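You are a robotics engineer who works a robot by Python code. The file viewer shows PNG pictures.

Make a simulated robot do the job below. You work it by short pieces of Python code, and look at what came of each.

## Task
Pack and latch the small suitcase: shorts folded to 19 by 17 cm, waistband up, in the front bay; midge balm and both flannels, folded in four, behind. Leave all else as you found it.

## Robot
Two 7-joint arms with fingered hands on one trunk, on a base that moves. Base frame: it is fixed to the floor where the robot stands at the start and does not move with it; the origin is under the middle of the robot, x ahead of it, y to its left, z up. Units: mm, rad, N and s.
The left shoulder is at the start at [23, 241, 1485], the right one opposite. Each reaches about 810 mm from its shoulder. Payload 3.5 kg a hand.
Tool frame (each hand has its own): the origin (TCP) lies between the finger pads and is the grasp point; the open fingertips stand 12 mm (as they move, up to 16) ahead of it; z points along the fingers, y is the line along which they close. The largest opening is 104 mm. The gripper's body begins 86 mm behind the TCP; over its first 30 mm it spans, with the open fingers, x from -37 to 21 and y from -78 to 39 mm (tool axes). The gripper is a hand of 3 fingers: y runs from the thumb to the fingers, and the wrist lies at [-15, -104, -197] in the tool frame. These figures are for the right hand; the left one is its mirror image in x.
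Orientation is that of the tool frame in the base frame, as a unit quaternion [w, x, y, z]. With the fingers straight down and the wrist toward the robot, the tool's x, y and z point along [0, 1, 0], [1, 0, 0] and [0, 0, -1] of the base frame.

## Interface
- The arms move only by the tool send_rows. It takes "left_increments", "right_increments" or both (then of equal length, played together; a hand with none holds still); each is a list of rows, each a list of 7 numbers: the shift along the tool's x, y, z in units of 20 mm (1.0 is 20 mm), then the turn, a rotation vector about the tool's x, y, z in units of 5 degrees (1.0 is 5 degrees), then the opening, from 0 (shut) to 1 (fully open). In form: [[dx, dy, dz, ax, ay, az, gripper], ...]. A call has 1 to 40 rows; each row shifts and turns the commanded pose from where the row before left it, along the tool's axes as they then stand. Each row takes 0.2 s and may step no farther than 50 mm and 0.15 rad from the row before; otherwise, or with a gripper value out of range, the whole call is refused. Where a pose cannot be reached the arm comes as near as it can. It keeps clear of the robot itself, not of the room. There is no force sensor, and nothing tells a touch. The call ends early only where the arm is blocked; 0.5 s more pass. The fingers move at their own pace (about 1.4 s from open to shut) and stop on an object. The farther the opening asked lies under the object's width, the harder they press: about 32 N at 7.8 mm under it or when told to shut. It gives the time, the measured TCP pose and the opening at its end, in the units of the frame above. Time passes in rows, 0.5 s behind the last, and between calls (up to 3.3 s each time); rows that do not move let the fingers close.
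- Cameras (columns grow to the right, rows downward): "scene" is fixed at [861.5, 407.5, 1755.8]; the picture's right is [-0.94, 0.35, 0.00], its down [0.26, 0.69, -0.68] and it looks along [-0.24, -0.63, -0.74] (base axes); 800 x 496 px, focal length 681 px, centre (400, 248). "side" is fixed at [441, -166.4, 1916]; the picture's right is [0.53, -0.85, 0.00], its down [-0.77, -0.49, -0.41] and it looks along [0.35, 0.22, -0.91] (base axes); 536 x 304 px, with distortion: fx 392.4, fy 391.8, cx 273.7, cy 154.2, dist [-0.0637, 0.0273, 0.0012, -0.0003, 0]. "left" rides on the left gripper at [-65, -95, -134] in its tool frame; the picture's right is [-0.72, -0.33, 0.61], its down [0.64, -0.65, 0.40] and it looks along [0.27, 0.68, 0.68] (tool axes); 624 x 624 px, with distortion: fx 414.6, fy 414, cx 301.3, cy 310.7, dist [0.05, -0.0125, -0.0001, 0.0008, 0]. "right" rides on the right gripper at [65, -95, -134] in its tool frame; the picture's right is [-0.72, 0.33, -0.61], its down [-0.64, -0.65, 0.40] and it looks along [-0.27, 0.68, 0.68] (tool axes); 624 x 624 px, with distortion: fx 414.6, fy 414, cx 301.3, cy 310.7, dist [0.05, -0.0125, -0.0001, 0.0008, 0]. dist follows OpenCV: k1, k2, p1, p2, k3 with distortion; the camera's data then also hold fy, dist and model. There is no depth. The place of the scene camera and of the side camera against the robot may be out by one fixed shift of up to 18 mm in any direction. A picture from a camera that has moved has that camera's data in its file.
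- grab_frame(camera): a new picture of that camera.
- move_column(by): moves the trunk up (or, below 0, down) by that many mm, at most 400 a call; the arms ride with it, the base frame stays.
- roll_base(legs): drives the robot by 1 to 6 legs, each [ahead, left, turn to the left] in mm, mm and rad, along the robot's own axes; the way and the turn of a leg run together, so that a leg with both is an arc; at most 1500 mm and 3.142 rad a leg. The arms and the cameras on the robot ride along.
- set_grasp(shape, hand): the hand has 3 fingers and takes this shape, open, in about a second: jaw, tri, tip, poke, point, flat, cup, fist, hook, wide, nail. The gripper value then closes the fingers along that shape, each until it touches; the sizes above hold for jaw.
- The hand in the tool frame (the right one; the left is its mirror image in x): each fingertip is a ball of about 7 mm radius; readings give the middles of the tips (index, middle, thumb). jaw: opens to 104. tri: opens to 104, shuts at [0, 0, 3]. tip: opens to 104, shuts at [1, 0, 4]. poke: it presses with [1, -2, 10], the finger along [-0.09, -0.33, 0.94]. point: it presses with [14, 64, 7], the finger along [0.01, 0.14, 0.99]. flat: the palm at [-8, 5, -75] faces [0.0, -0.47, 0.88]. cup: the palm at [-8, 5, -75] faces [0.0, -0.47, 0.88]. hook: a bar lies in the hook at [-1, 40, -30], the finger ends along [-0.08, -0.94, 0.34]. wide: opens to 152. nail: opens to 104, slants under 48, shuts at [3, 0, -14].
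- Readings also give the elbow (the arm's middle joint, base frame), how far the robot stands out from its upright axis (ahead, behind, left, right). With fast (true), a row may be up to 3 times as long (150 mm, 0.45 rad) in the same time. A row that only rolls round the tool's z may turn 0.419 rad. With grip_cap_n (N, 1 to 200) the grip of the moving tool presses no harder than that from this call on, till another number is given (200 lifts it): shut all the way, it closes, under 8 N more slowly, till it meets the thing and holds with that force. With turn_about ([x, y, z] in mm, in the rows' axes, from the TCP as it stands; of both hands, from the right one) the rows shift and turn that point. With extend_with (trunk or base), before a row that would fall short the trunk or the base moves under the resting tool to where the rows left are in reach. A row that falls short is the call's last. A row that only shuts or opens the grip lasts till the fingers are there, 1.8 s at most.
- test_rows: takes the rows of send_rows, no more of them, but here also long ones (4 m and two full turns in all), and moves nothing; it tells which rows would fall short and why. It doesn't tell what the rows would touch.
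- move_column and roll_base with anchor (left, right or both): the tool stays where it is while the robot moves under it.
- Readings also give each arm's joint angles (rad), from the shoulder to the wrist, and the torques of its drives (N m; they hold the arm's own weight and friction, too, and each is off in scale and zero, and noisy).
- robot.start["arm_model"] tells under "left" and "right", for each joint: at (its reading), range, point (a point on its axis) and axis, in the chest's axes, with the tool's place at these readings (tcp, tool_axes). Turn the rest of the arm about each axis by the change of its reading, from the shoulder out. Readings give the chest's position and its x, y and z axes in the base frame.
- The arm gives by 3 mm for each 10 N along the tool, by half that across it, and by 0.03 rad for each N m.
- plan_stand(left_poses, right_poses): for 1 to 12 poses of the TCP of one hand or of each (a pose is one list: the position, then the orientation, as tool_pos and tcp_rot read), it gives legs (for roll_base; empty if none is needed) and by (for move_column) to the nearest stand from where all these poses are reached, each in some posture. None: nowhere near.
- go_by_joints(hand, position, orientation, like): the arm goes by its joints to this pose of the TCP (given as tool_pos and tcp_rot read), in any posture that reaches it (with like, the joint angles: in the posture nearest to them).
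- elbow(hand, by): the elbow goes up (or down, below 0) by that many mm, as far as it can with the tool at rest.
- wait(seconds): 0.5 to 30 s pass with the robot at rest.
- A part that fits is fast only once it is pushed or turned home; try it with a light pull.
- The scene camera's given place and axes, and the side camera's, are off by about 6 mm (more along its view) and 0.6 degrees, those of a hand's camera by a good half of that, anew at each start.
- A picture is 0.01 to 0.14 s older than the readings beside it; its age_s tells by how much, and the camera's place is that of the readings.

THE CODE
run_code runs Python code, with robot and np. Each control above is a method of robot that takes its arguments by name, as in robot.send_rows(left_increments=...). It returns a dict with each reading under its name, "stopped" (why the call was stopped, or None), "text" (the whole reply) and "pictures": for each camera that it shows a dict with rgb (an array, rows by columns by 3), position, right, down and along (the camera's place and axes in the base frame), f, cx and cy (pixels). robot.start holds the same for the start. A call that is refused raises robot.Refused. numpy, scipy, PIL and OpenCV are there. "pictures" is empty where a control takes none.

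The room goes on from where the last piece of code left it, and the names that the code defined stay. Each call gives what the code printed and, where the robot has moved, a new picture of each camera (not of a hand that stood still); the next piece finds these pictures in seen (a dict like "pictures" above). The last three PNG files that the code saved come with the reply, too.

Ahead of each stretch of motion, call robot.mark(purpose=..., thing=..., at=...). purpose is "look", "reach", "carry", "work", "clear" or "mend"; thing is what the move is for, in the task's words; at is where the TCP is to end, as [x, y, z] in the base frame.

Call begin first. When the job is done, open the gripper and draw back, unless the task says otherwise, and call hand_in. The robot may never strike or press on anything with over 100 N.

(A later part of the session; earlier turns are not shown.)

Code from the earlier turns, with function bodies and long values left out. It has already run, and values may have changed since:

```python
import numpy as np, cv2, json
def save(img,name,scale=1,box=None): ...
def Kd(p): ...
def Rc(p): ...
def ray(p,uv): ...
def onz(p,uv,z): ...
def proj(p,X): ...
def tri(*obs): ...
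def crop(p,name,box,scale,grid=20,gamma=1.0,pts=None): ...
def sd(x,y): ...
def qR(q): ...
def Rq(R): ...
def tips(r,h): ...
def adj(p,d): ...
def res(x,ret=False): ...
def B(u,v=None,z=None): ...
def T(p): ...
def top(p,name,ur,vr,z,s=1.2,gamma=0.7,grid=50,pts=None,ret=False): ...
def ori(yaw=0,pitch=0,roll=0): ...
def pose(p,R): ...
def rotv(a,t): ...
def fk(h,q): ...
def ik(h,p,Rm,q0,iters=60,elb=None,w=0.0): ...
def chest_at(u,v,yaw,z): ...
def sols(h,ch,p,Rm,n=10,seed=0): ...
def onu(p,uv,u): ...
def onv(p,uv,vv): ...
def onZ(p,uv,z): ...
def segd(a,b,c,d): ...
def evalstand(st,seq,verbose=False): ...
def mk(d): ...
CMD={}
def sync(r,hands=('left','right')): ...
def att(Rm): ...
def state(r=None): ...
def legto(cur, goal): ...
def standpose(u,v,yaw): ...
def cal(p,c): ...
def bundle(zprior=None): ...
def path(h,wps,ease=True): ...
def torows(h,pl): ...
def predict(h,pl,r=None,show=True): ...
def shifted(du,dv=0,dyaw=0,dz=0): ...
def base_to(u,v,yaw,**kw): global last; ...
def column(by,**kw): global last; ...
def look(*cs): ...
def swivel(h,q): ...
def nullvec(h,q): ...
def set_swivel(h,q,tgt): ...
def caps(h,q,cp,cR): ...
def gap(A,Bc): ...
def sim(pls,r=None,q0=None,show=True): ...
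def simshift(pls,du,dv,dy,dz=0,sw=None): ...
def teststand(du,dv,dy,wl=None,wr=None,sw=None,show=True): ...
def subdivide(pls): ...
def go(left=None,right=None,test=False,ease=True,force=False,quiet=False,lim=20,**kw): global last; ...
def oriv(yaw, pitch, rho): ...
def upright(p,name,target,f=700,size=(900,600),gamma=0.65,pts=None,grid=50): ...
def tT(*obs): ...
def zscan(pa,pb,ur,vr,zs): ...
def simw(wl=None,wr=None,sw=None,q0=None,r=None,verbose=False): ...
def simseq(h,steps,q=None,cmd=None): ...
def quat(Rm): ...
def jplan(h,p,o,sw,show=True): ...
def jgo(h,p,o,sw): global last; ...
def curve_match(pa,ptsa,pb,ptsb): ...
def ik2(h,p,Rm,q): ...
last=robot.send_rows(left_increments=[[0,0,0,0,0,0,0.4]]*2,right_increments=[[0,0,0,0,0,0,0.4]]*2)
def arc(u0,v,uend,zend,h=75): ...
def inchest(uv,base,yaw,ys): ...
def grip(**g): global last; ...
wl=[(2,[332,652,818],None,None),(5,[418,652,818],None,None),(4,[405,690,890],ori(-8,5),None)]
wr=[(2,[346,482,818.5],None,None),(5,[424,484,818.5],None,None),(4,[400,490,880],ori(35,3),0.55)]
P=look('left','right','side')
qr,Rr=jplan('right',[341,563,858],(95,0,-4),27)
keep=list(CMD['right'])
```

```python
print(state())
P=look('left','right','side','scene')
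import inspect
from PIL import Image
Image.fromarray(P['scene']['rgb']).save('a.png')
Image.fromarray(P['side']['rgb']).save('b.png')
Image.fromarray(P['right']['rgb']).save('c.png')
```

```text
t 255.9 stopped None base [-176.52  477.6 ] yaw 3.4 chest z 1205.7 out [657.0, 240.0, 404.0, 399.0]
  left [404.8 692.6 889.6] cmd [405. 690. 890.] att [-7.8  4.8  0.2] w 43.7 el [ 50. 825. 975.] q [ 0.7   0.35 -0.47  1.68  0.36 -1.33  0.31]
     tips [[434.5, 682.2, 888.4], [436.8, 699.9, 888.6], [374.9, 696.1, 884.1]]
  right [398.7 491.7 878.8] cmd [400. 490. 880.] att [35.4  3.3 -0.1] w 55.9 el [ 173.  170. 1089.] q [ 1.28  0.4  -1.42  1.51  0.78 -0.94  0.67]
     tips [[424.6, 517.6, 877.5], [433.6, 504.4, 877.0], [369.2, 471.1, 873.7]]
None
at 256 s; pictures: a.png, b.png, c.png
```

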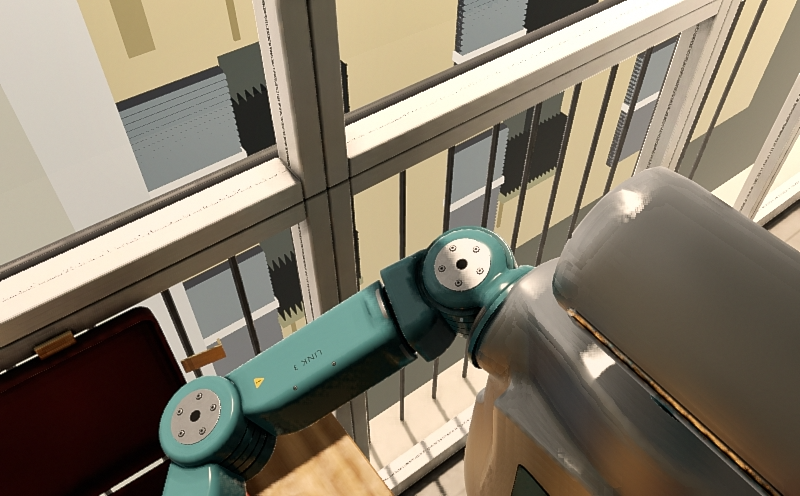

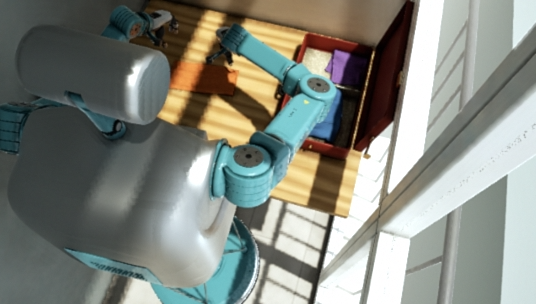

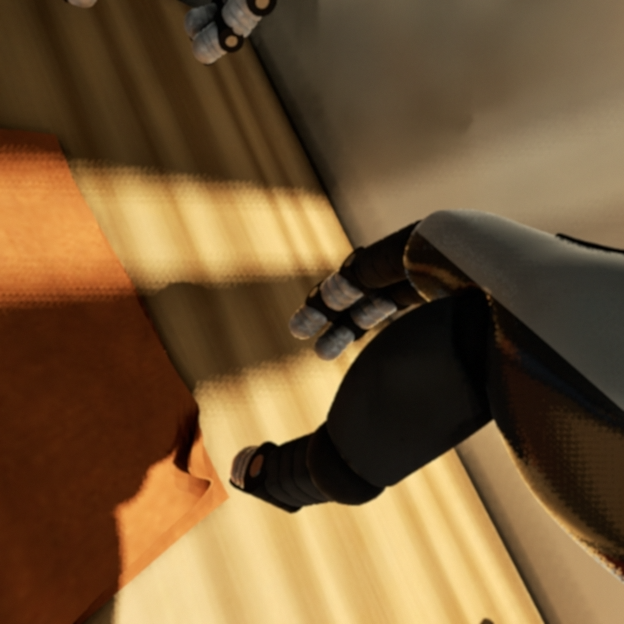

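```python
top(P['right'],'a.png',(220,480),(380,740),805,s=2.2,gamma=0.55)
top(P['left'],'b.png',(220,480),(380,740),805,s=2.2,gamma=0.55)
jplan('right',[341,563,858],(95,0,-4),27)
```

```text
q [ 0.93 -0.05 -0.65  1.15  0.92 -1.4  -0.96] 0.1
  tcp [399. 491. 879.] el [ 175.  169. 1091.] wr [ 313.  412. 1070.] cam [ 277.  485. 1007.]
  tcp [398. 505. 883.] el [ 173.  191. 1076.] wr [ 320.  429. 1078.] cam [ 276.  491. 1009.]
  tcp [394. 517. 884.] el [ 169.  212. 1061.] wr [ 327.  441. 1083.] cam [ 275.  492. 1011.]
  tcp [386. 528. 882.] el [ 163.  232. 1047.] wr [ 335.  450. 1085.] cam [ 274.  488. 1012.]
  tcp [375. 539. 876.] el [ 154.  252. 1034.] wr [ 342.  455. 1081.] cam [ 274.  481. 1009.]
  tcp [360. 550. 868.] el [ 144.  272. 1021.] wr [ 347.  458. 1071.] cam [ 274.  471. 1001.]
  tcp [341. 563. 858.] el [ 132.  291. 1010.] wr [ 351.  459. 1056.] cam [275. 462. 987.]
at 256 s; pictures: a.png, b.png
```

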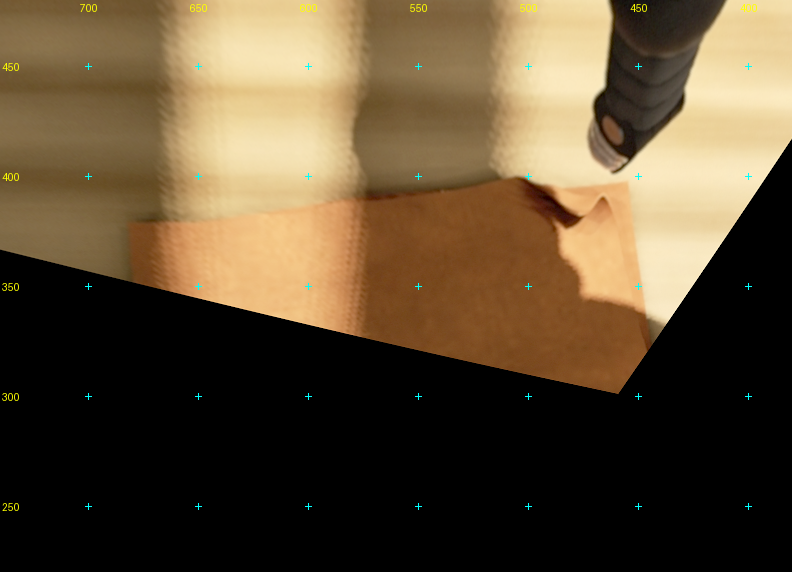

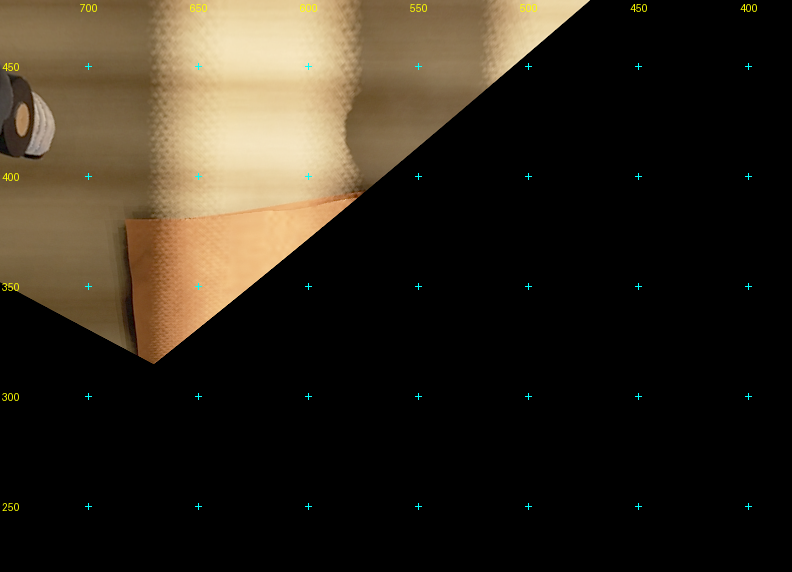

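```python
robot.mark(purpose='reach',thing='orange flannel',at=B([340,563,813]).tolist())
jgo('right',[341,563,858],(95,0,-4),27)
P=look('left','right','side')
top(P['right'],'a.png',(220,480),(380,740),805,s=2.2,gamma=0.55)
```

```text
t 258.1 stopped None base [-176.62  477.63] yaw 3.4 chest z 1207.5 out [657.0, 240.0, 403.0, 305.0]
  left [404.6 692.5 889.8] cmd [405. 690. 890.] att [-7.8  4.8  0.2] w 43.7 el [ 49. 829. 976.] q [ 0.7   0.35 -0.47  1.68  0.36 -1.33  0.31]
     tips [[434.4, 682.2, 888.6], [436.6, 699.8, 888.8], [374.8, 696.0, 884.3]]
  right [341.4 563.3 856.9] cmd [341.4 563.3 856.9] att [95.   0.2 -4. ] w 55.9 el [ 142.  281. 1017.] q [ 0.97 -0.01 -0.76  1.14  1.02 -1.33 -0.93]
     tips [[332.5, 598.7, 853.2], [348.4, 599.7, 853.8], [345.0, 526.2, 853.0]]
at 258 s; pictures: scene, right, side, a.png
```

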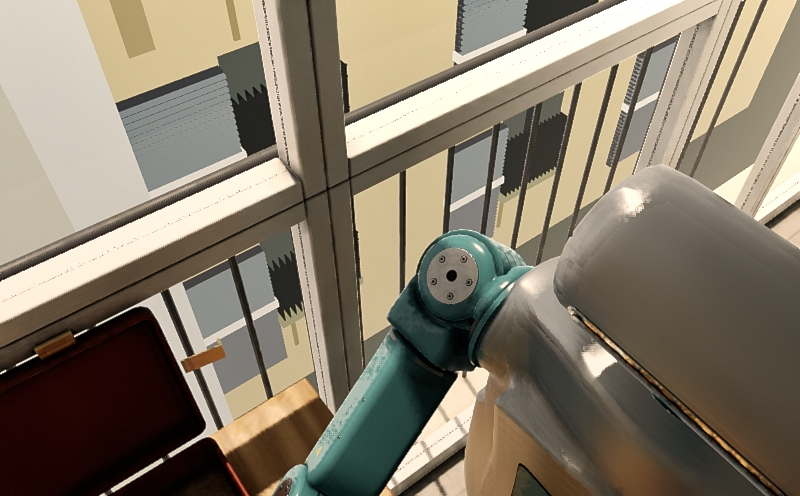

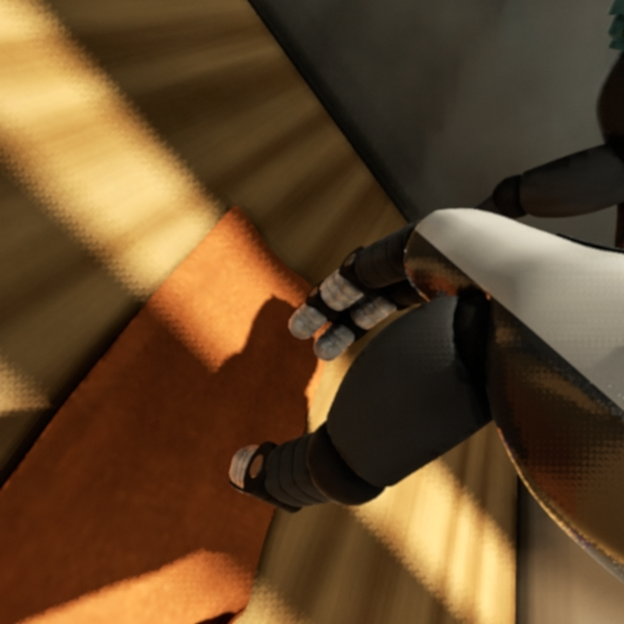

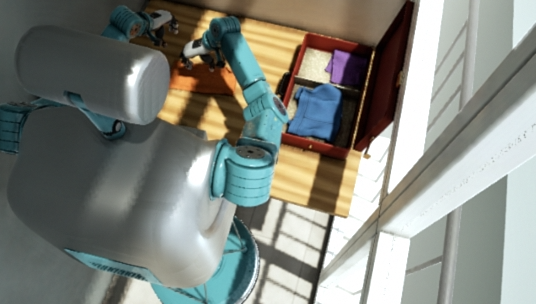

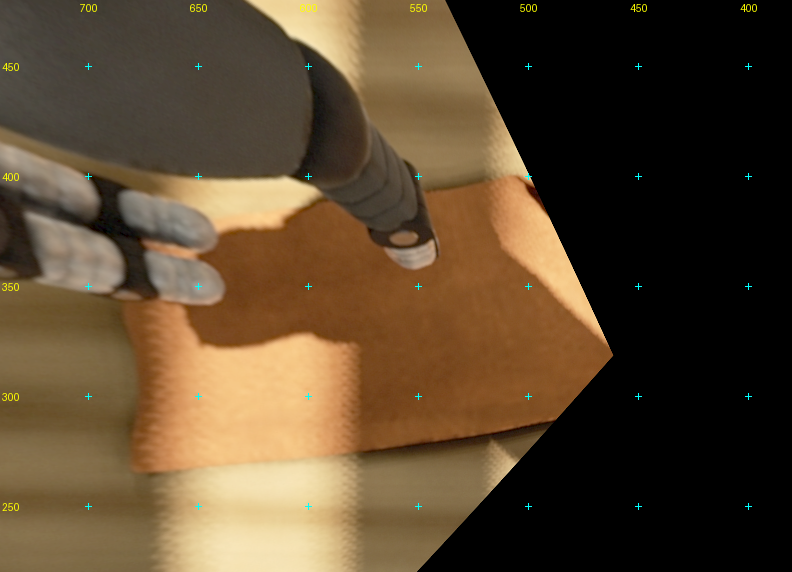

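```python
go(right=[(3,[340.5,563,832],(95,0,-4),0.66),(4,[340,563,812.8],(95,0,-4),0.66)])
grip(right=0)
for k in range(2):
    if last['right_width']>6: grip(right=0)
state()
```

```text
t 259.9 stopped None base [-176.52  477.6 ] yaw 3.4 chest z 1207.5 out [657.0, 240.0, 404.0, 304.0]
  left [404.9 692.5 889.5] cmd [405. 690. 890.] att [-7.8  4.8  0.2] w 43.7 el [ 49. 829. 976.] q [ 0.7   0.35 -0.47  1.68  0.36 -1.33  0.31]
     tips [[434.6, 682.2, 888.3], [436.8, 699.9, 888.5], [375.0, 696.0, 884.0]]
  right [338.6 563.4 813.3] cmd [340.  563.  812.8] att [94.8  0.1 -4. ] w 67.1 el [ 130.  285. 1006.] q [ 0.93 -0.02 -0.77  1.04  1.01 -1.24 -1.02]
     tips [[329.6, 603.9, 809.8], [346.9, 605.3, 810.3], [342.8, 521.5, 810.1]]
t 260.7 None {'right': 51.8}
t 261.5 None {'right': 30.6}
t 262.3 None {'right': 6.5}
t 262.3 stopped None base [-176.52  477.6 ] yaw 3.4 chest z 1207.5 out [657.0, 240.0, 404.0, 304.0]
  left [404.7 692.5 889.5] cmd [405. 690. 890.] att [-7.8  4.8  0.2] w 43.7 el [ 49. 829. 976.] q [ 0.7   0.35 -0.47  1.68  0.36 -1.33  0.31]
     tips [[434.5, 682.1, 888.3], [436.7, 699.8, 888.5], [374.9, 696.0, 884.0]]
  right [338.6 562.9 813.6] cmd [340.  563.  812.8] att [94.8  0.1 -4. ] w 6.5 el [ 134.  286. 1009.] q [ 0.93 -0.02 -0.77  1.04  1.01 -1.24 -1.02]
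     tips [[332.3, 573.5, 808.5], [348.5, 571.9, 811.0], [340.5, 550.3, 810.3]]
at 262 s; pictures: scene, right, side
```

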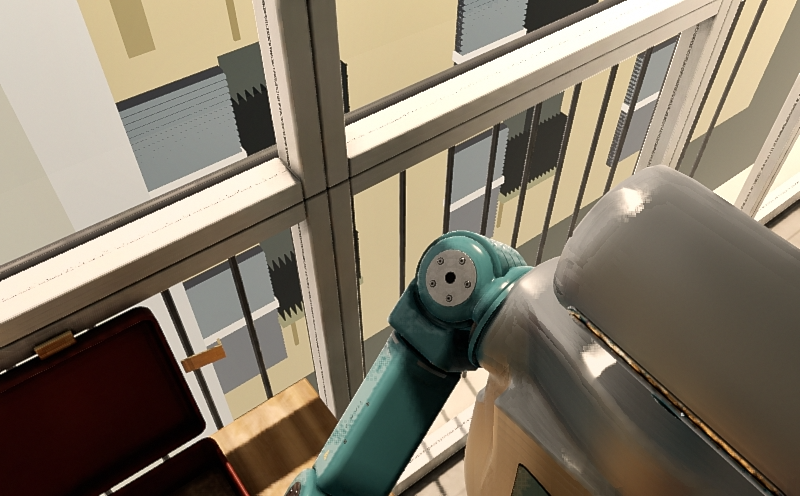

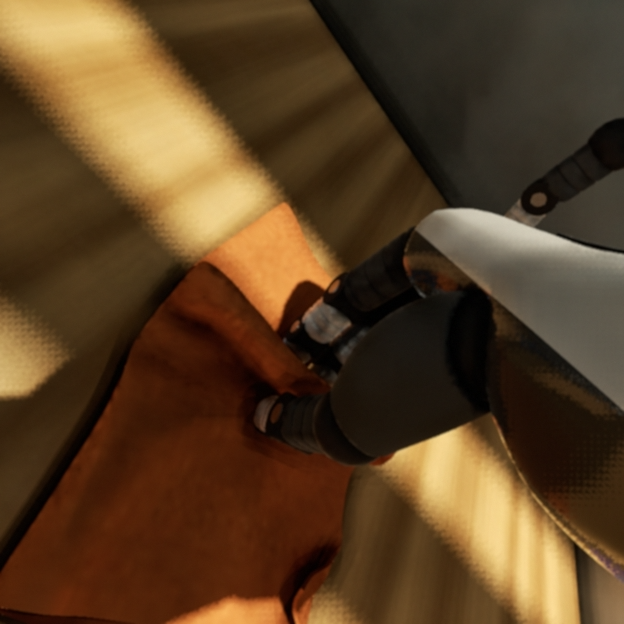

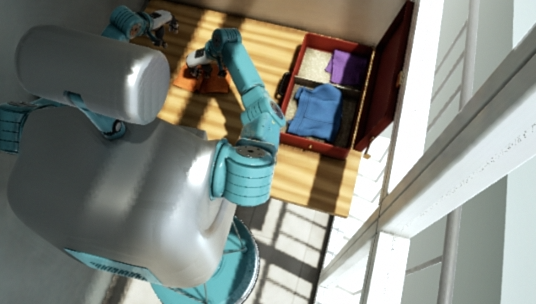

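```python
robot.mark(purpose='work',thing='orange flannel',at=B([350,520,925]).tolist())
grip(right=0)
go(right=[(4,[340,560,850],(95,0,-3),0),(6,[350,520,925],(85,0,0),0)])
P=look('left','right','side')
upright(P['left'],'a.png',[350,520,880],f=700)
```

```text
t 263.2 None {'right': 0.0}
t 265.7 stopped None base [-176.52  477.6 ] yaw 3.4 chest z 1207.4 out [657.0, 240.0, 404.0, 323.0]
  left [404.8 692.6 889.5] cmd [405. 690. 890.] att [-7.8  4.8  0.2] w 43.7 el [ 47. 831. 979.] q [ 0.7   0.35 -0.47  1.68  0.36 -1.33  0.31]
     tips [[434.5, 682.2, 888.3], [436.8, 699.9, 888.5], [374.9, 696.1, 884.0]]
  right [350.2 519.7 926.7] cmd [350. 520. 925.] att [85.  -0.1 -0.2] w 0.0 el [ 150.  245. 1030.] q [ 1.01  0.1  -0.67  1.34  1.03 -1.49 -0.66]
     tips [[345.1, 525.1, 923.0], [362.7, 517.9, 922.8], [349.5, 510.3, 923.5]]
at 266 s; pictures: scene, right, side, a.png
```

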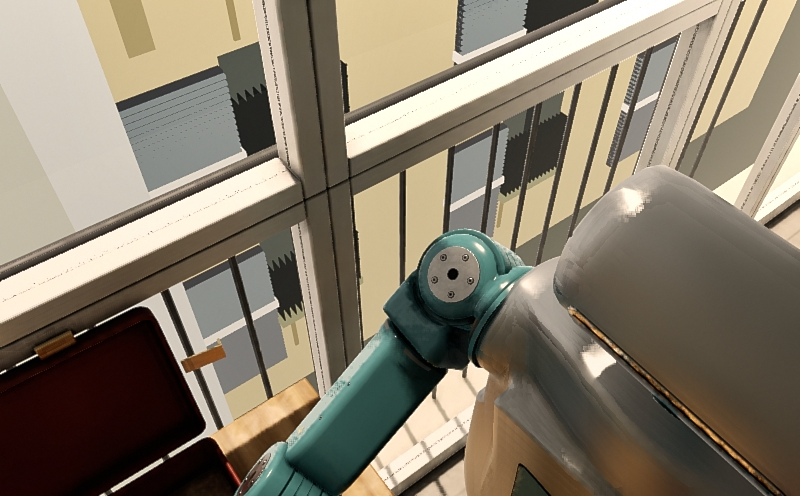

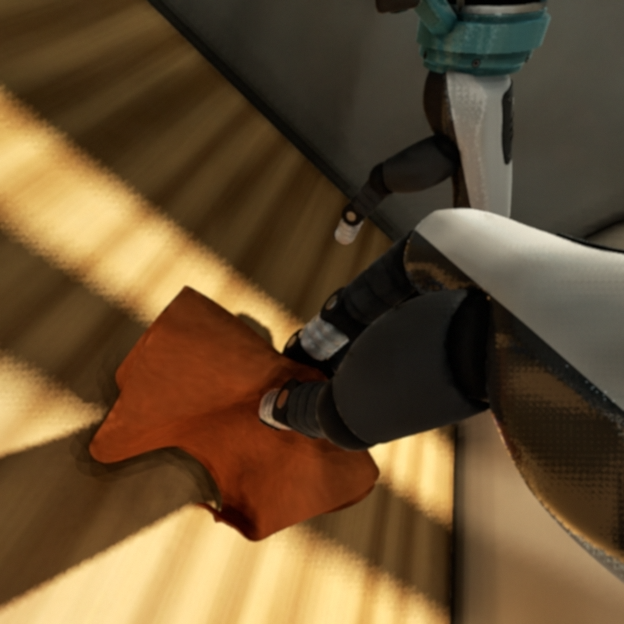

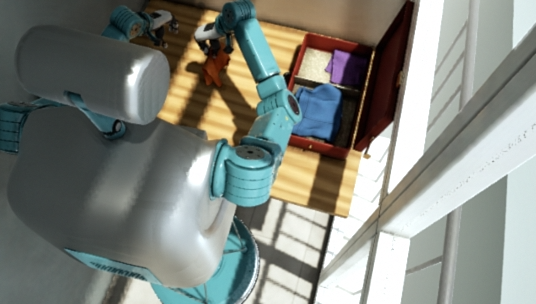

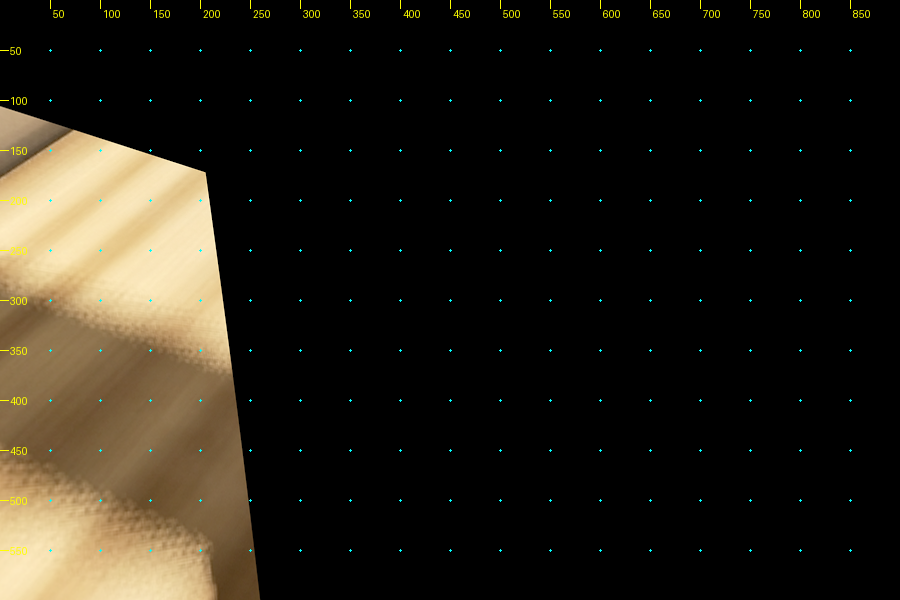

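```python
wr=[(6,[400,400,982],(55,8,0),0),(9,[412,185,985],(-12,10,0),0),(5,[412,121,945],(-10,8,0),0)]
simw(wr=wr+[(3,[425,119,910],(-10,8,0),0),(4,[465,117,875],(-8,8,0),0),(5,[503,118,838],(-6,8,0),0)],verbose=2)
go(right=wr,test=True)
```

```text
right 1 [362. 499. 939.] el [ 149.  230. 1028.] wr [ 355.  388. 1134.] [ 0.99  0.15 -0.62  1.41  1.01 -1.49 -0.58] 0.0 34
right 3 [385. 450. 967.] el [ 142.  197. 1024.] wr [ 349.  334. 1154.] [ 0.96  0.25 -0.52  1.54  0.98 -1.47 -0.42] 0.0 32
right 5 [400. 400. 982.] el [ 129.  166. 1018.] wr [ 337.  284. 1163.] [ 0.9   0.34 -0.43  1.64  0.94 -1.45 -0.3 ] 0.0 31
right 7 [404. 352. 983.] el [ 109.  142. 1007.] wr [ 311.  258. 1163.] [ 0.82  0.42 -0.37  1.78  0.78 -1.45 -0.06] 0.0 32
right 9 [408. 300. 984.] el [  92.  121. 1002.] wr [ 294.  229. 1163.] [ 0.75  0.49 -0.3   1.86  0.67 -1.47  0.1 ] 0.0 32
right 11 [410. 248. 985.] el [ 78. 106. 999.] wr [ 282.  205. 1163.] [ 0.7   0.53 -0.23  1.91  0.55 -1.49  0.24] 0.0 32
right 13 [412. 203. 985.] el [ 70. 101. 996.] wr [ 275.  195. 1162.] [ 0.67  0.55 -0.19  1.93  0.38 -1.55  0.42] 0.0 31
right 15 [412. 168. 982.] el [ 65.  95. 996.] wr [ 276.  181. 1159.] [ 0.65  0.56 -0.16  1.92  0.3  -1.58  0.5 ] 0.0 31
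right 17 [412. 137. 966.] el [ 50.  80. 996.] wr [ 278.  147. 1145.] [ 0.59  0.61 -0.1   1.87  0.37 -1.49  0.44] 0.0 32
right 19 [412. 121. 945.] el [ 40.  75. 993.] wr [ 280.  129. 1126.] [ 0.55  0.63 -0.07  1.82  0.41 -1.42  0.4 ] 0.2 33
right 21 [419. 120. 921.] el [ 37.  79. 988.] wr [ 288.  127. 1102.] [ 0.53  0.61 -0.09  1.76  0.38 -1.35  0.39] 0.0 33
right 23 [433. 118. 900.] el [ 41.  86. 986.] wr [ 301.  125. 1081.] [ 0.54  0.59 -0.11  1.67  0.37 -1.26  0.36] 0.0 33
right 25 [455. 117. 883.] el [ 55.  95. 989.] wr [ 323.  122. 1064.] [ 0.6   0.56 -0.14  1.53  0.37 -1.18  0.31] 0.0 32
right 27 [475. 117. 866.] el [ 69. 104. 993.] wr [ 343.  119. 1047.] [ 0.65  0.53 -0.17  1.39  0.38 -1.09  0.26] 0.0 31
right 29 [494. 118. 847.] el [ 84. 115. 998.] wr [ 362.  117. 1028.] [ 0.72  0.5  -0.2   1.23  0.39 -0.99  0.21] 0.0 30
right 31 [503. 118. 838.] el [  92.  120. 1002.] wr [ 371.  117. 1019.] [ 0.75  0.48 -0.21  1.14  0.39 -0.94  0.18] 0.1 29
 sim {'wall': 341.0, 'win': 38.0, 'back': 83.0, 'gap': 75.0, 'mg': 0.4, 'low': 895.0}
    right end el [  92.  120. 1002.] wr [ 371.  117. 1019.] [ 0.75  0.48 -0.21  1.14  0.39 -0.94  0.18] swivel 29.0
rows split 20 21
every row is in reach
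 sim {'wall': 341.0, 'win': 38.0, 'back': 174.0, 'gap': 75.0, 'mg': 0.4, 'low': 933.0}
    right end el [ 40.  75. 994.] wr [ 281.  129. 1126.] [ 0.55  0.63 -0.07  1.82  0.41 -1.42  0.4 ] swivel 33.0
at 267 s; pictures: scene, side
```

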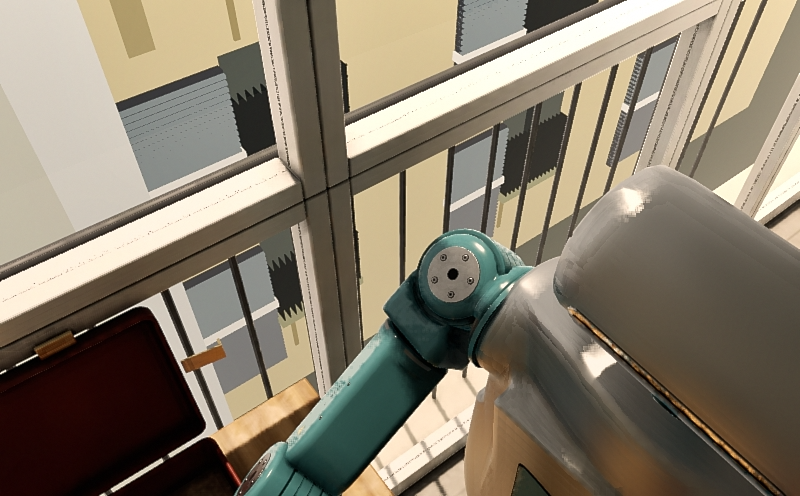

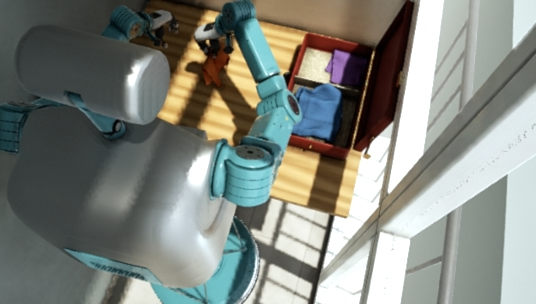

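```python
robot.mark(purpose='carry',thing='orange flannel',at=B([503,118,838]).tolist())
go(right=[(6,[400,400,982],(55,8,0),0),(9,[412,185,985],(-12,10,0),0),(4,[412,128,958],(-10,8,0),0)])
P=look('left','right','side')
upright(P['right'],'a.png',[440,130,880],f=600,gamma=0.55)
crop(P['side'],'b.png',(270,20,400,170),6,gamma=0.6)
```

```text
rows split 19 20
t 271.6 stopped None base [-176.52  477.6 ] yaw 3.4 chest z 1205.1 out [657.0, 240.0, 404.0, 506.0]
  left [404.8 692.6 889.5] cmd [405. 690. 890.] att [-7.8  4.8  0.2] w 43.7 el [ 47. 831. 979.] q [ 0.7   0.35 -0.47  1.68  0.36 -1.33  0.31]
     tips [[434.5, 682.2, 888.3], [436.8, 699.9, 888.5], [374.9, 696.1, 884.0]]
  right [412.7 128.8 960.6] cmd [412. 128. 958.] att [-10.    8.   -0.1] w 0.0 el [  46.   61. 1008.] q [ 0.6   0.71 -0.16  1.84  0.45 -1.44  0.49]
     tips [[418.1, 133.5, 957.2], [410.3, 116.4, 956.7], [403.9, 130.2, 956.1]]
at 272 s; pictures: scene, right, side, a.png, b.png
```

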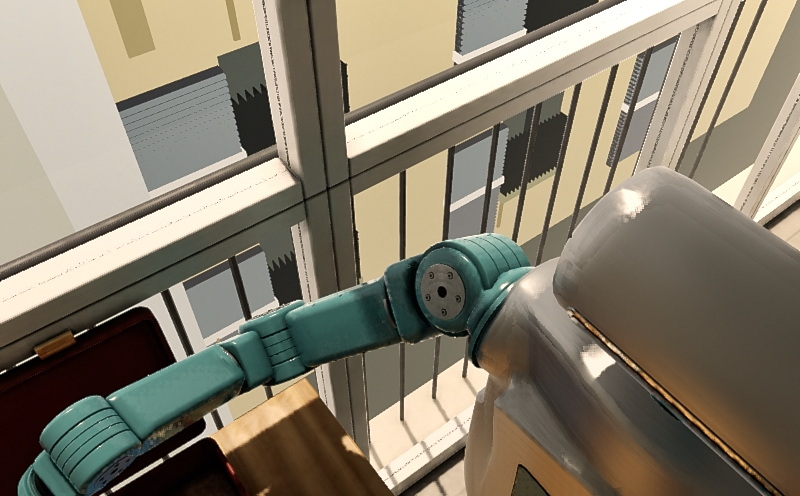

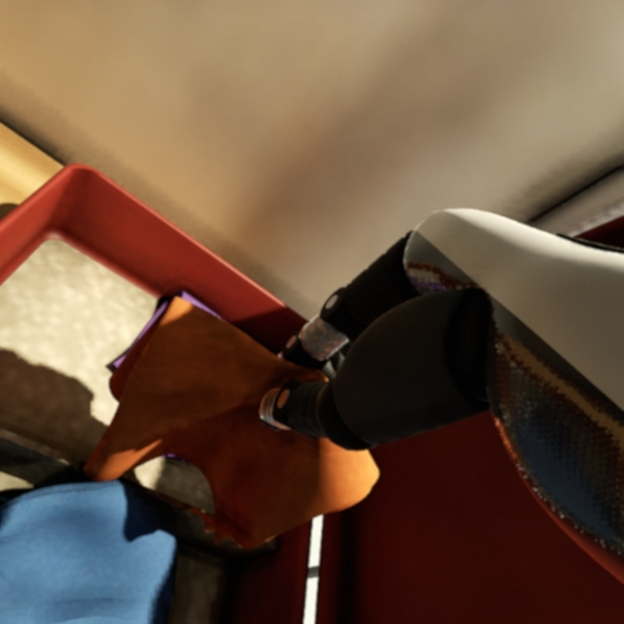

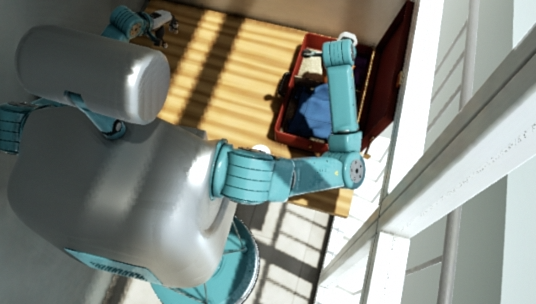

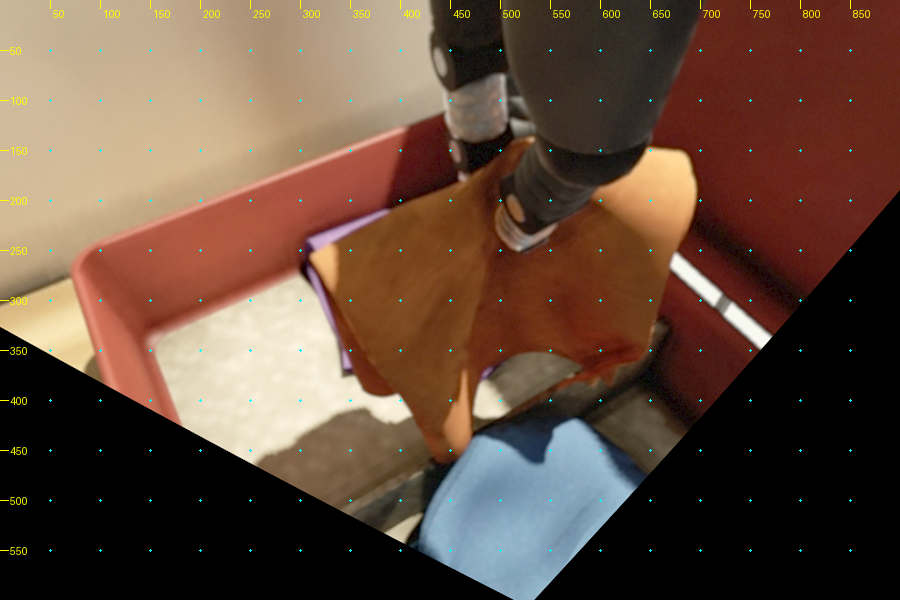

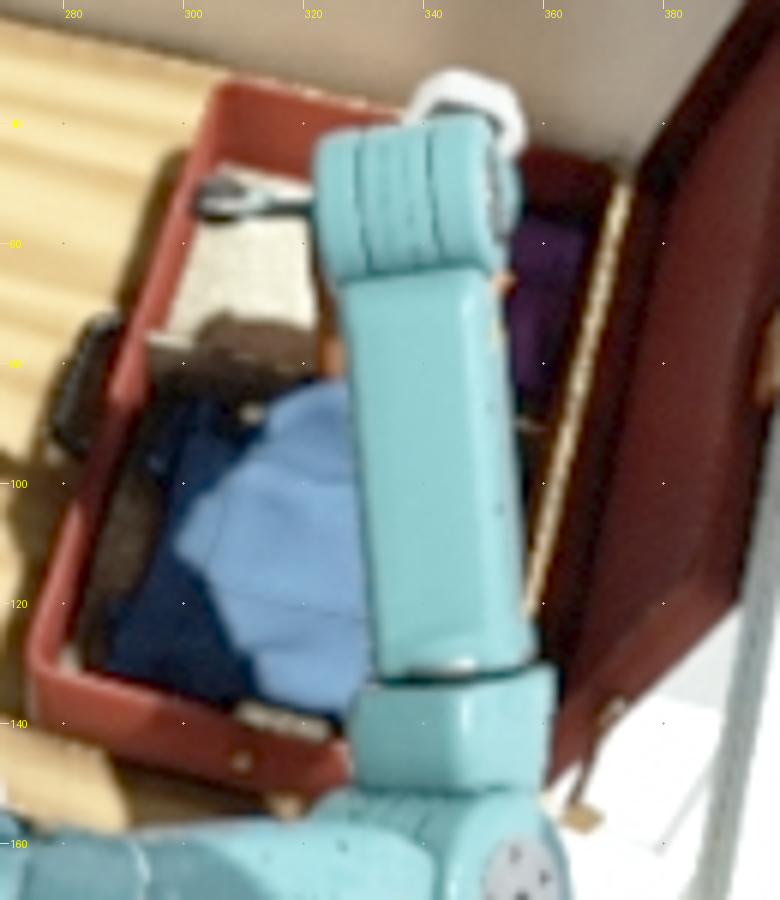

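```python
q=upright(P['right'],None,[440,130,880],f=600)
for name,uv in (('nearL',(445,462)),('nearR',(640,360)),('nearmid',(530,352)),('crestL',(312,255)),('crestR',(690,160)),('farL',(375,393))):
    print(name,[np.round(onZ(q,uv,z)).tolist() for z in (860,875,890,920,950)])
```

```text
nearL [[388.0, 166.0, 860.0], [382.0, 169.0, 875.0], [377.0, 172.0, 890.0], [367.0, 178.0, 920.0], [356.0, 185.0, 950.0]]
nearR [[381.0, 70.0, 860.0], [376.0, 80.0, 875.0], [372.0, 89.0, 890.0], [362.0, 109.0, 920.0], [353.0, 128.0, 950.0]]
nearmid [[410.0, 108.0, 860.0], [403.0, 115.0, 875.0], [397.0, 122.0, 890.0], [383.0, 136.0, 920.0], [370.0, 150.0, 950.0]]
crestL [[513.0, 164.0, 860.0], [499.0, 168.0, 875.0], [486.0, 171.0, 890.0], [458.0, 177.0, 920.0], [431.0, 184.0, 950.0]]
crestR [[463.0, -46.0, 860.0], [453.0, -29.0, 875.0], [443.0, -11.0, 890.0], [422.0, 24.0, 920.0], [402.0, 59.0, 950.0]]
farL [[429.0, 174.0, 860.0], [421.0, 177.0, 875.0], [413.0, 180.0, 890.0], [397.0, 185.0, 920.0], [381.0, 190.0, 950.0]]
at 272 s; pictures: none, as the robot has not moved
```

```python
go(right=[(3,[436,122,940],(-8,6,0),0),(3,[430,118,914],(-8,6,0),0),(3,[442,117,890],(-8,7,0),0)])
P=look('right','side')
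upright(P['right'],'a.png',[460,130,850],f=600,gamma=0.55)
crop(P['side'],'b.png',(270,20,400,170),6,gamma=0.6)
```

```text
t 274.3 stopped None base [-176.52  477.6 ] yaw 3.4 chest z 1205.1 out [657.0, 240.0, 404.0, 488.0]
  left [404.7 692.5 889.5] cmd [405. 690. 890.] att [-7.8  4.8  0.2] w 43.7 el [ 47. 831. 979.] q [ 0.7   0.35 -0.47  1.68  0.36 -1.33  0.31]
     tips [[434.5, 682.1, 888.3], [436.7, 699.8, 888.5], [374.9, 696.0, 884.0]]
  right [441.8 118.7 893.2] cmd [442. 117. 890.] att [-7.9  7.2 -0.1] w 0.0 el [  49.   75. 1000.] q [ 0.59  0.65 -0.2   1.59  0.44 -1.2   0.38]
     tips [[447.0, 123.6, 889.7], [439.9, 106.2, 889.3], [433.0, 119.8, 888.8]]
at 274 s; pictures: scene, right, side, a.png, b.png
```

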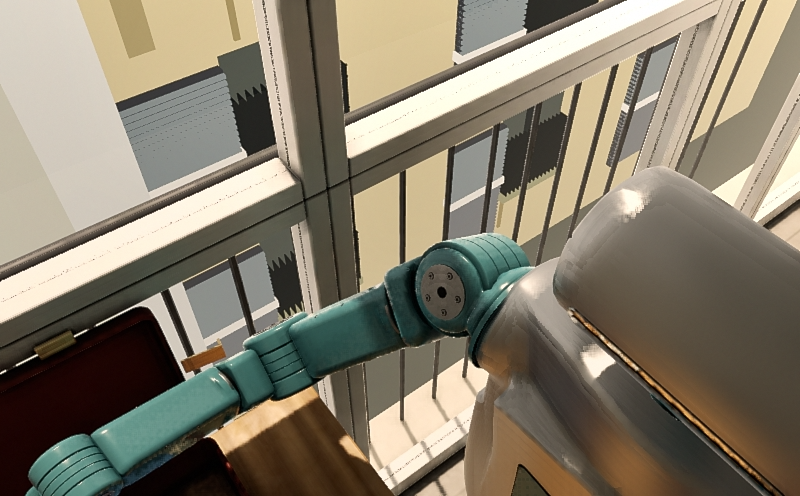

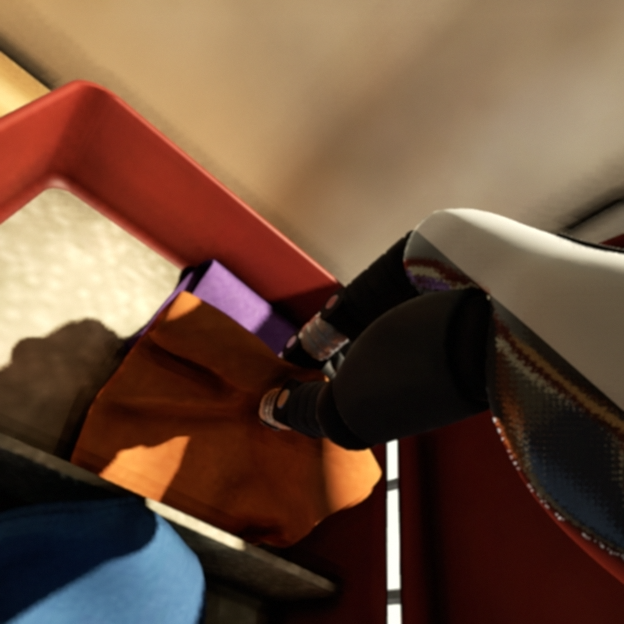

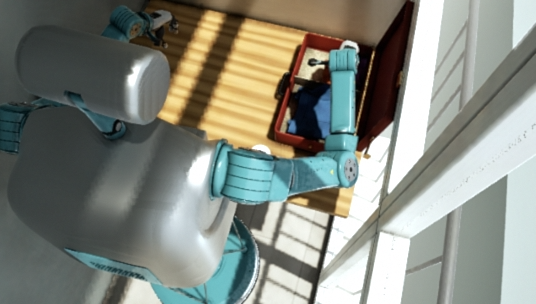

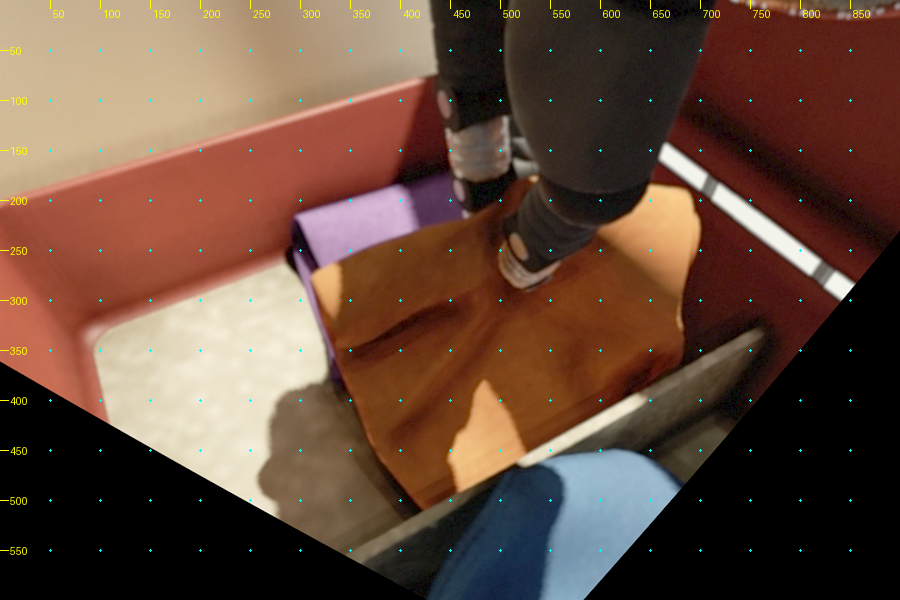

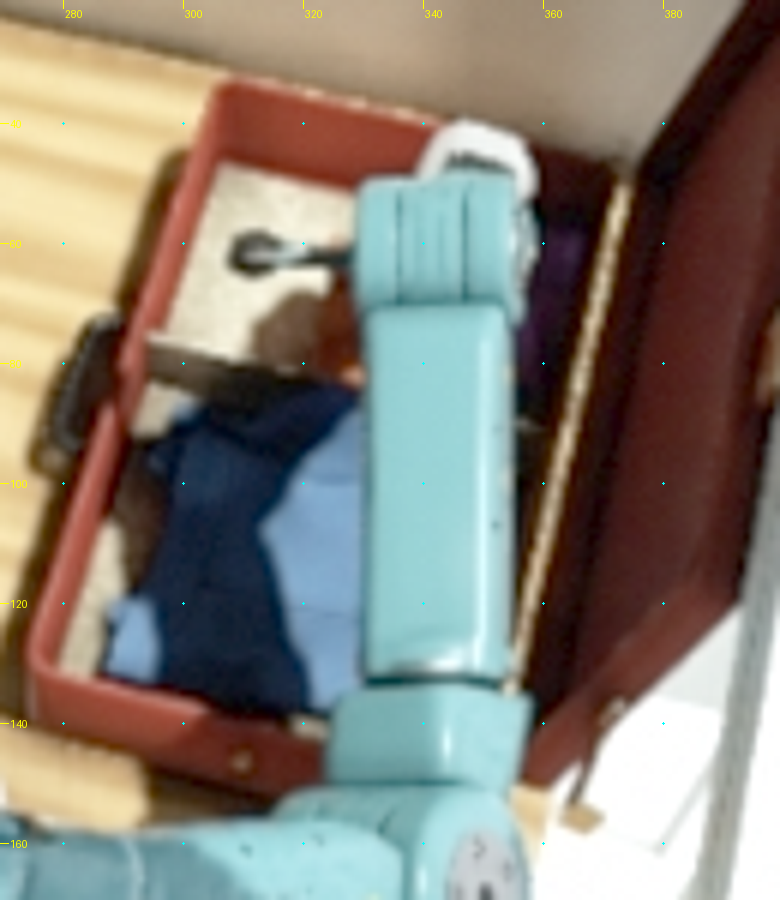

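```python
go(right=[(4,[474,115,868],(-7,8,0),0),(4,[503,114,838],(-6,9,0),0)])
P=look('right','side')
upright(P['right'],'a.png',[490,130,830],f=700,gamma=0.55)
top(P['right'],'b.png',(380,600),(20,290),825,s=3,gamma=0.55)
```

```text
t 276.6 stopped None base [-176.52  477.6 ] yaw 3.4 chest z 1205.1 out [692.0, 240.0, 404.0, 459.0]
  left [404.7 692.5 889.5] cmd [405. 690. 890.] att [-7.8  4.8  0.2] w 43.7 el [ 47. 831. 979.] q [ 0.7   0.35 -0.47  1.68  0.36 -1.33  0.31]
     tips [[434.5, 682.1, 888.3], [436.7, 699.8, 888.5], [374.9, 696.0, 884.0]]
  right [503.5 114.2 841.6] cmd [503. 114. 838.] att [-6.3  9.  -0.2] w 0.0 el [  91.  113. 1005.] q [ 0.76  0.53 -0.28  1.16  0.42 -0.92  0.23]
     tips [[508.6, 119.3, 838.3], [502.0, 101.7, 837.7], [494.7, 115.1, 837.0]]
at 277 s; pictures: scene, right, side, a.png, b.png
```

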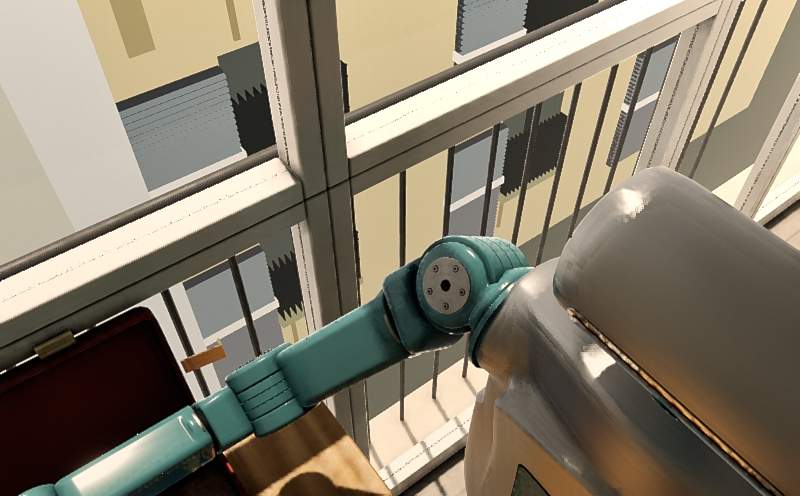

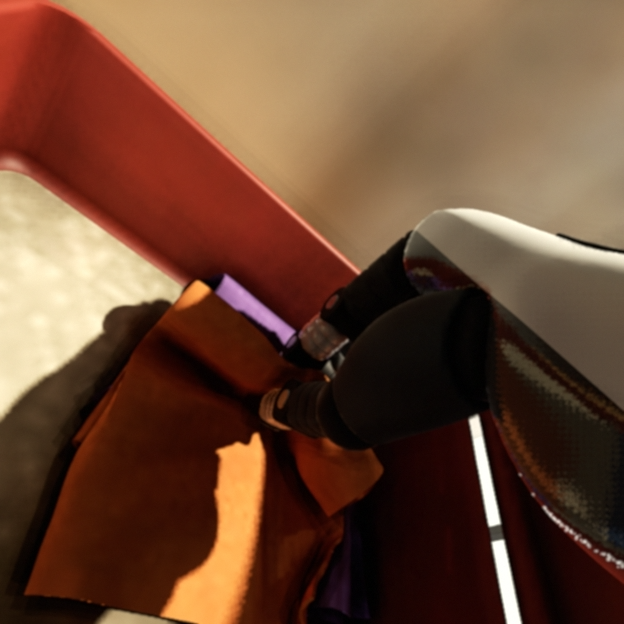

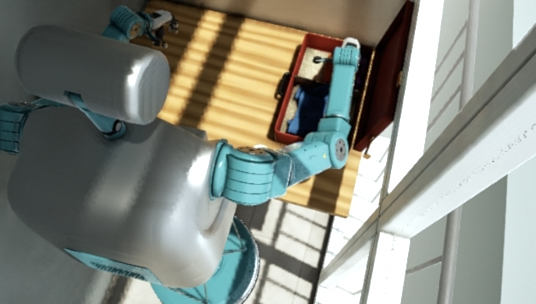

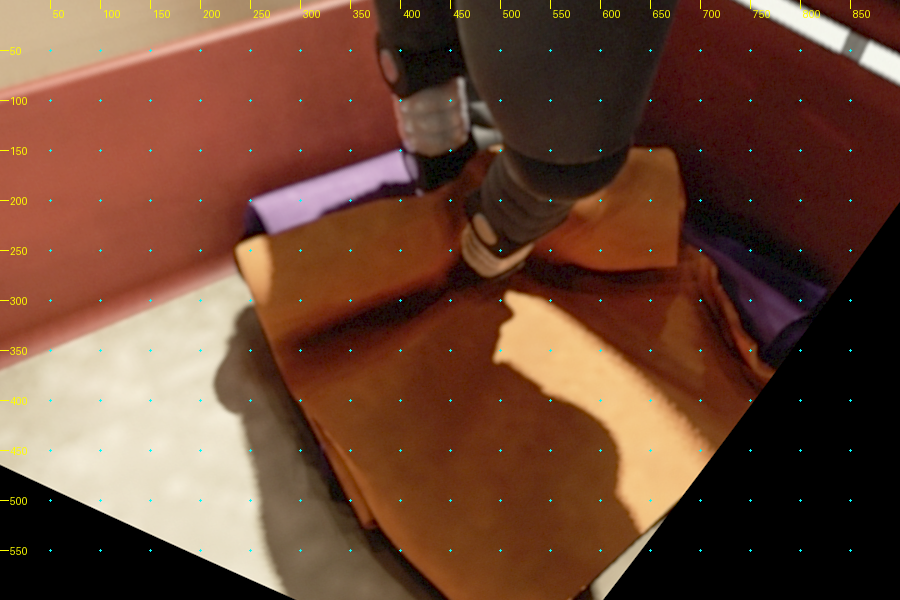

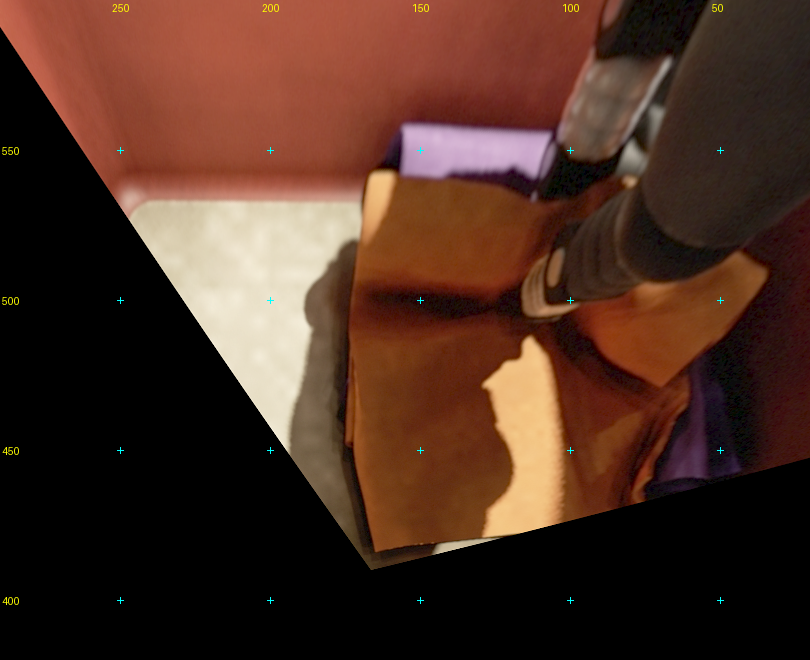

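```python
go(right=[(3,[512,114,836],(-6,11,0),0)],quiet=True)
robot.mark(purpose='clear',thing='orange flannel',at=B([490,130,915]).tolist())
grip(right=0.27)
if last['right_width']<22: grip(right=0.27)
go(right=[(3,[510,114,862],(-6,12,0),0.27),(4,[488,122,915],(-6,10,0),0.27)])
P=look('right','side')
upright(P['right'],'a.png',[490,130,830],f=800,gamma=0.55)
top(P['right'],'b.png',(380,600),(20,290),825,s=3,gamma=0.55)
```

```text
t 279.0 None {'right': 27.7}
t 281.1 stopped None base [-176.52  477.6 ] yaw 3.4 chest z 1206.3 out [694.0, 240.0, 404.0, 474.0]
  left [404.7 692.5 889.5] cmd [405. 690. 890.] att [-7.8  4.8  0.2] w 43.7 el [ 47. 831. 979.] q [ 0.7   0.35 -0.47  1.68  0.36 -1.33  0.31]
     tips [[434.5, 682.1, 888.3], [436.7, 699.8, 888.5], [374.9, 696.0, 884.0]]
  right [487.4 122.3 916.8] cmd [488. 122. 915.] att [-5.8  9.8 -0.4] w 28.6 el [  83.   91. 1018.] q [ 0.75  0.6  -0.25  1.43  0.45 -1.15  0.29]
     tips [[509.4, 126.3, 916.4], [507.4, 109.2, 915.8], [466.0, 123.8, 910.5]]
at 281 s; pictures: scene, right, side, a.png, b.png
```

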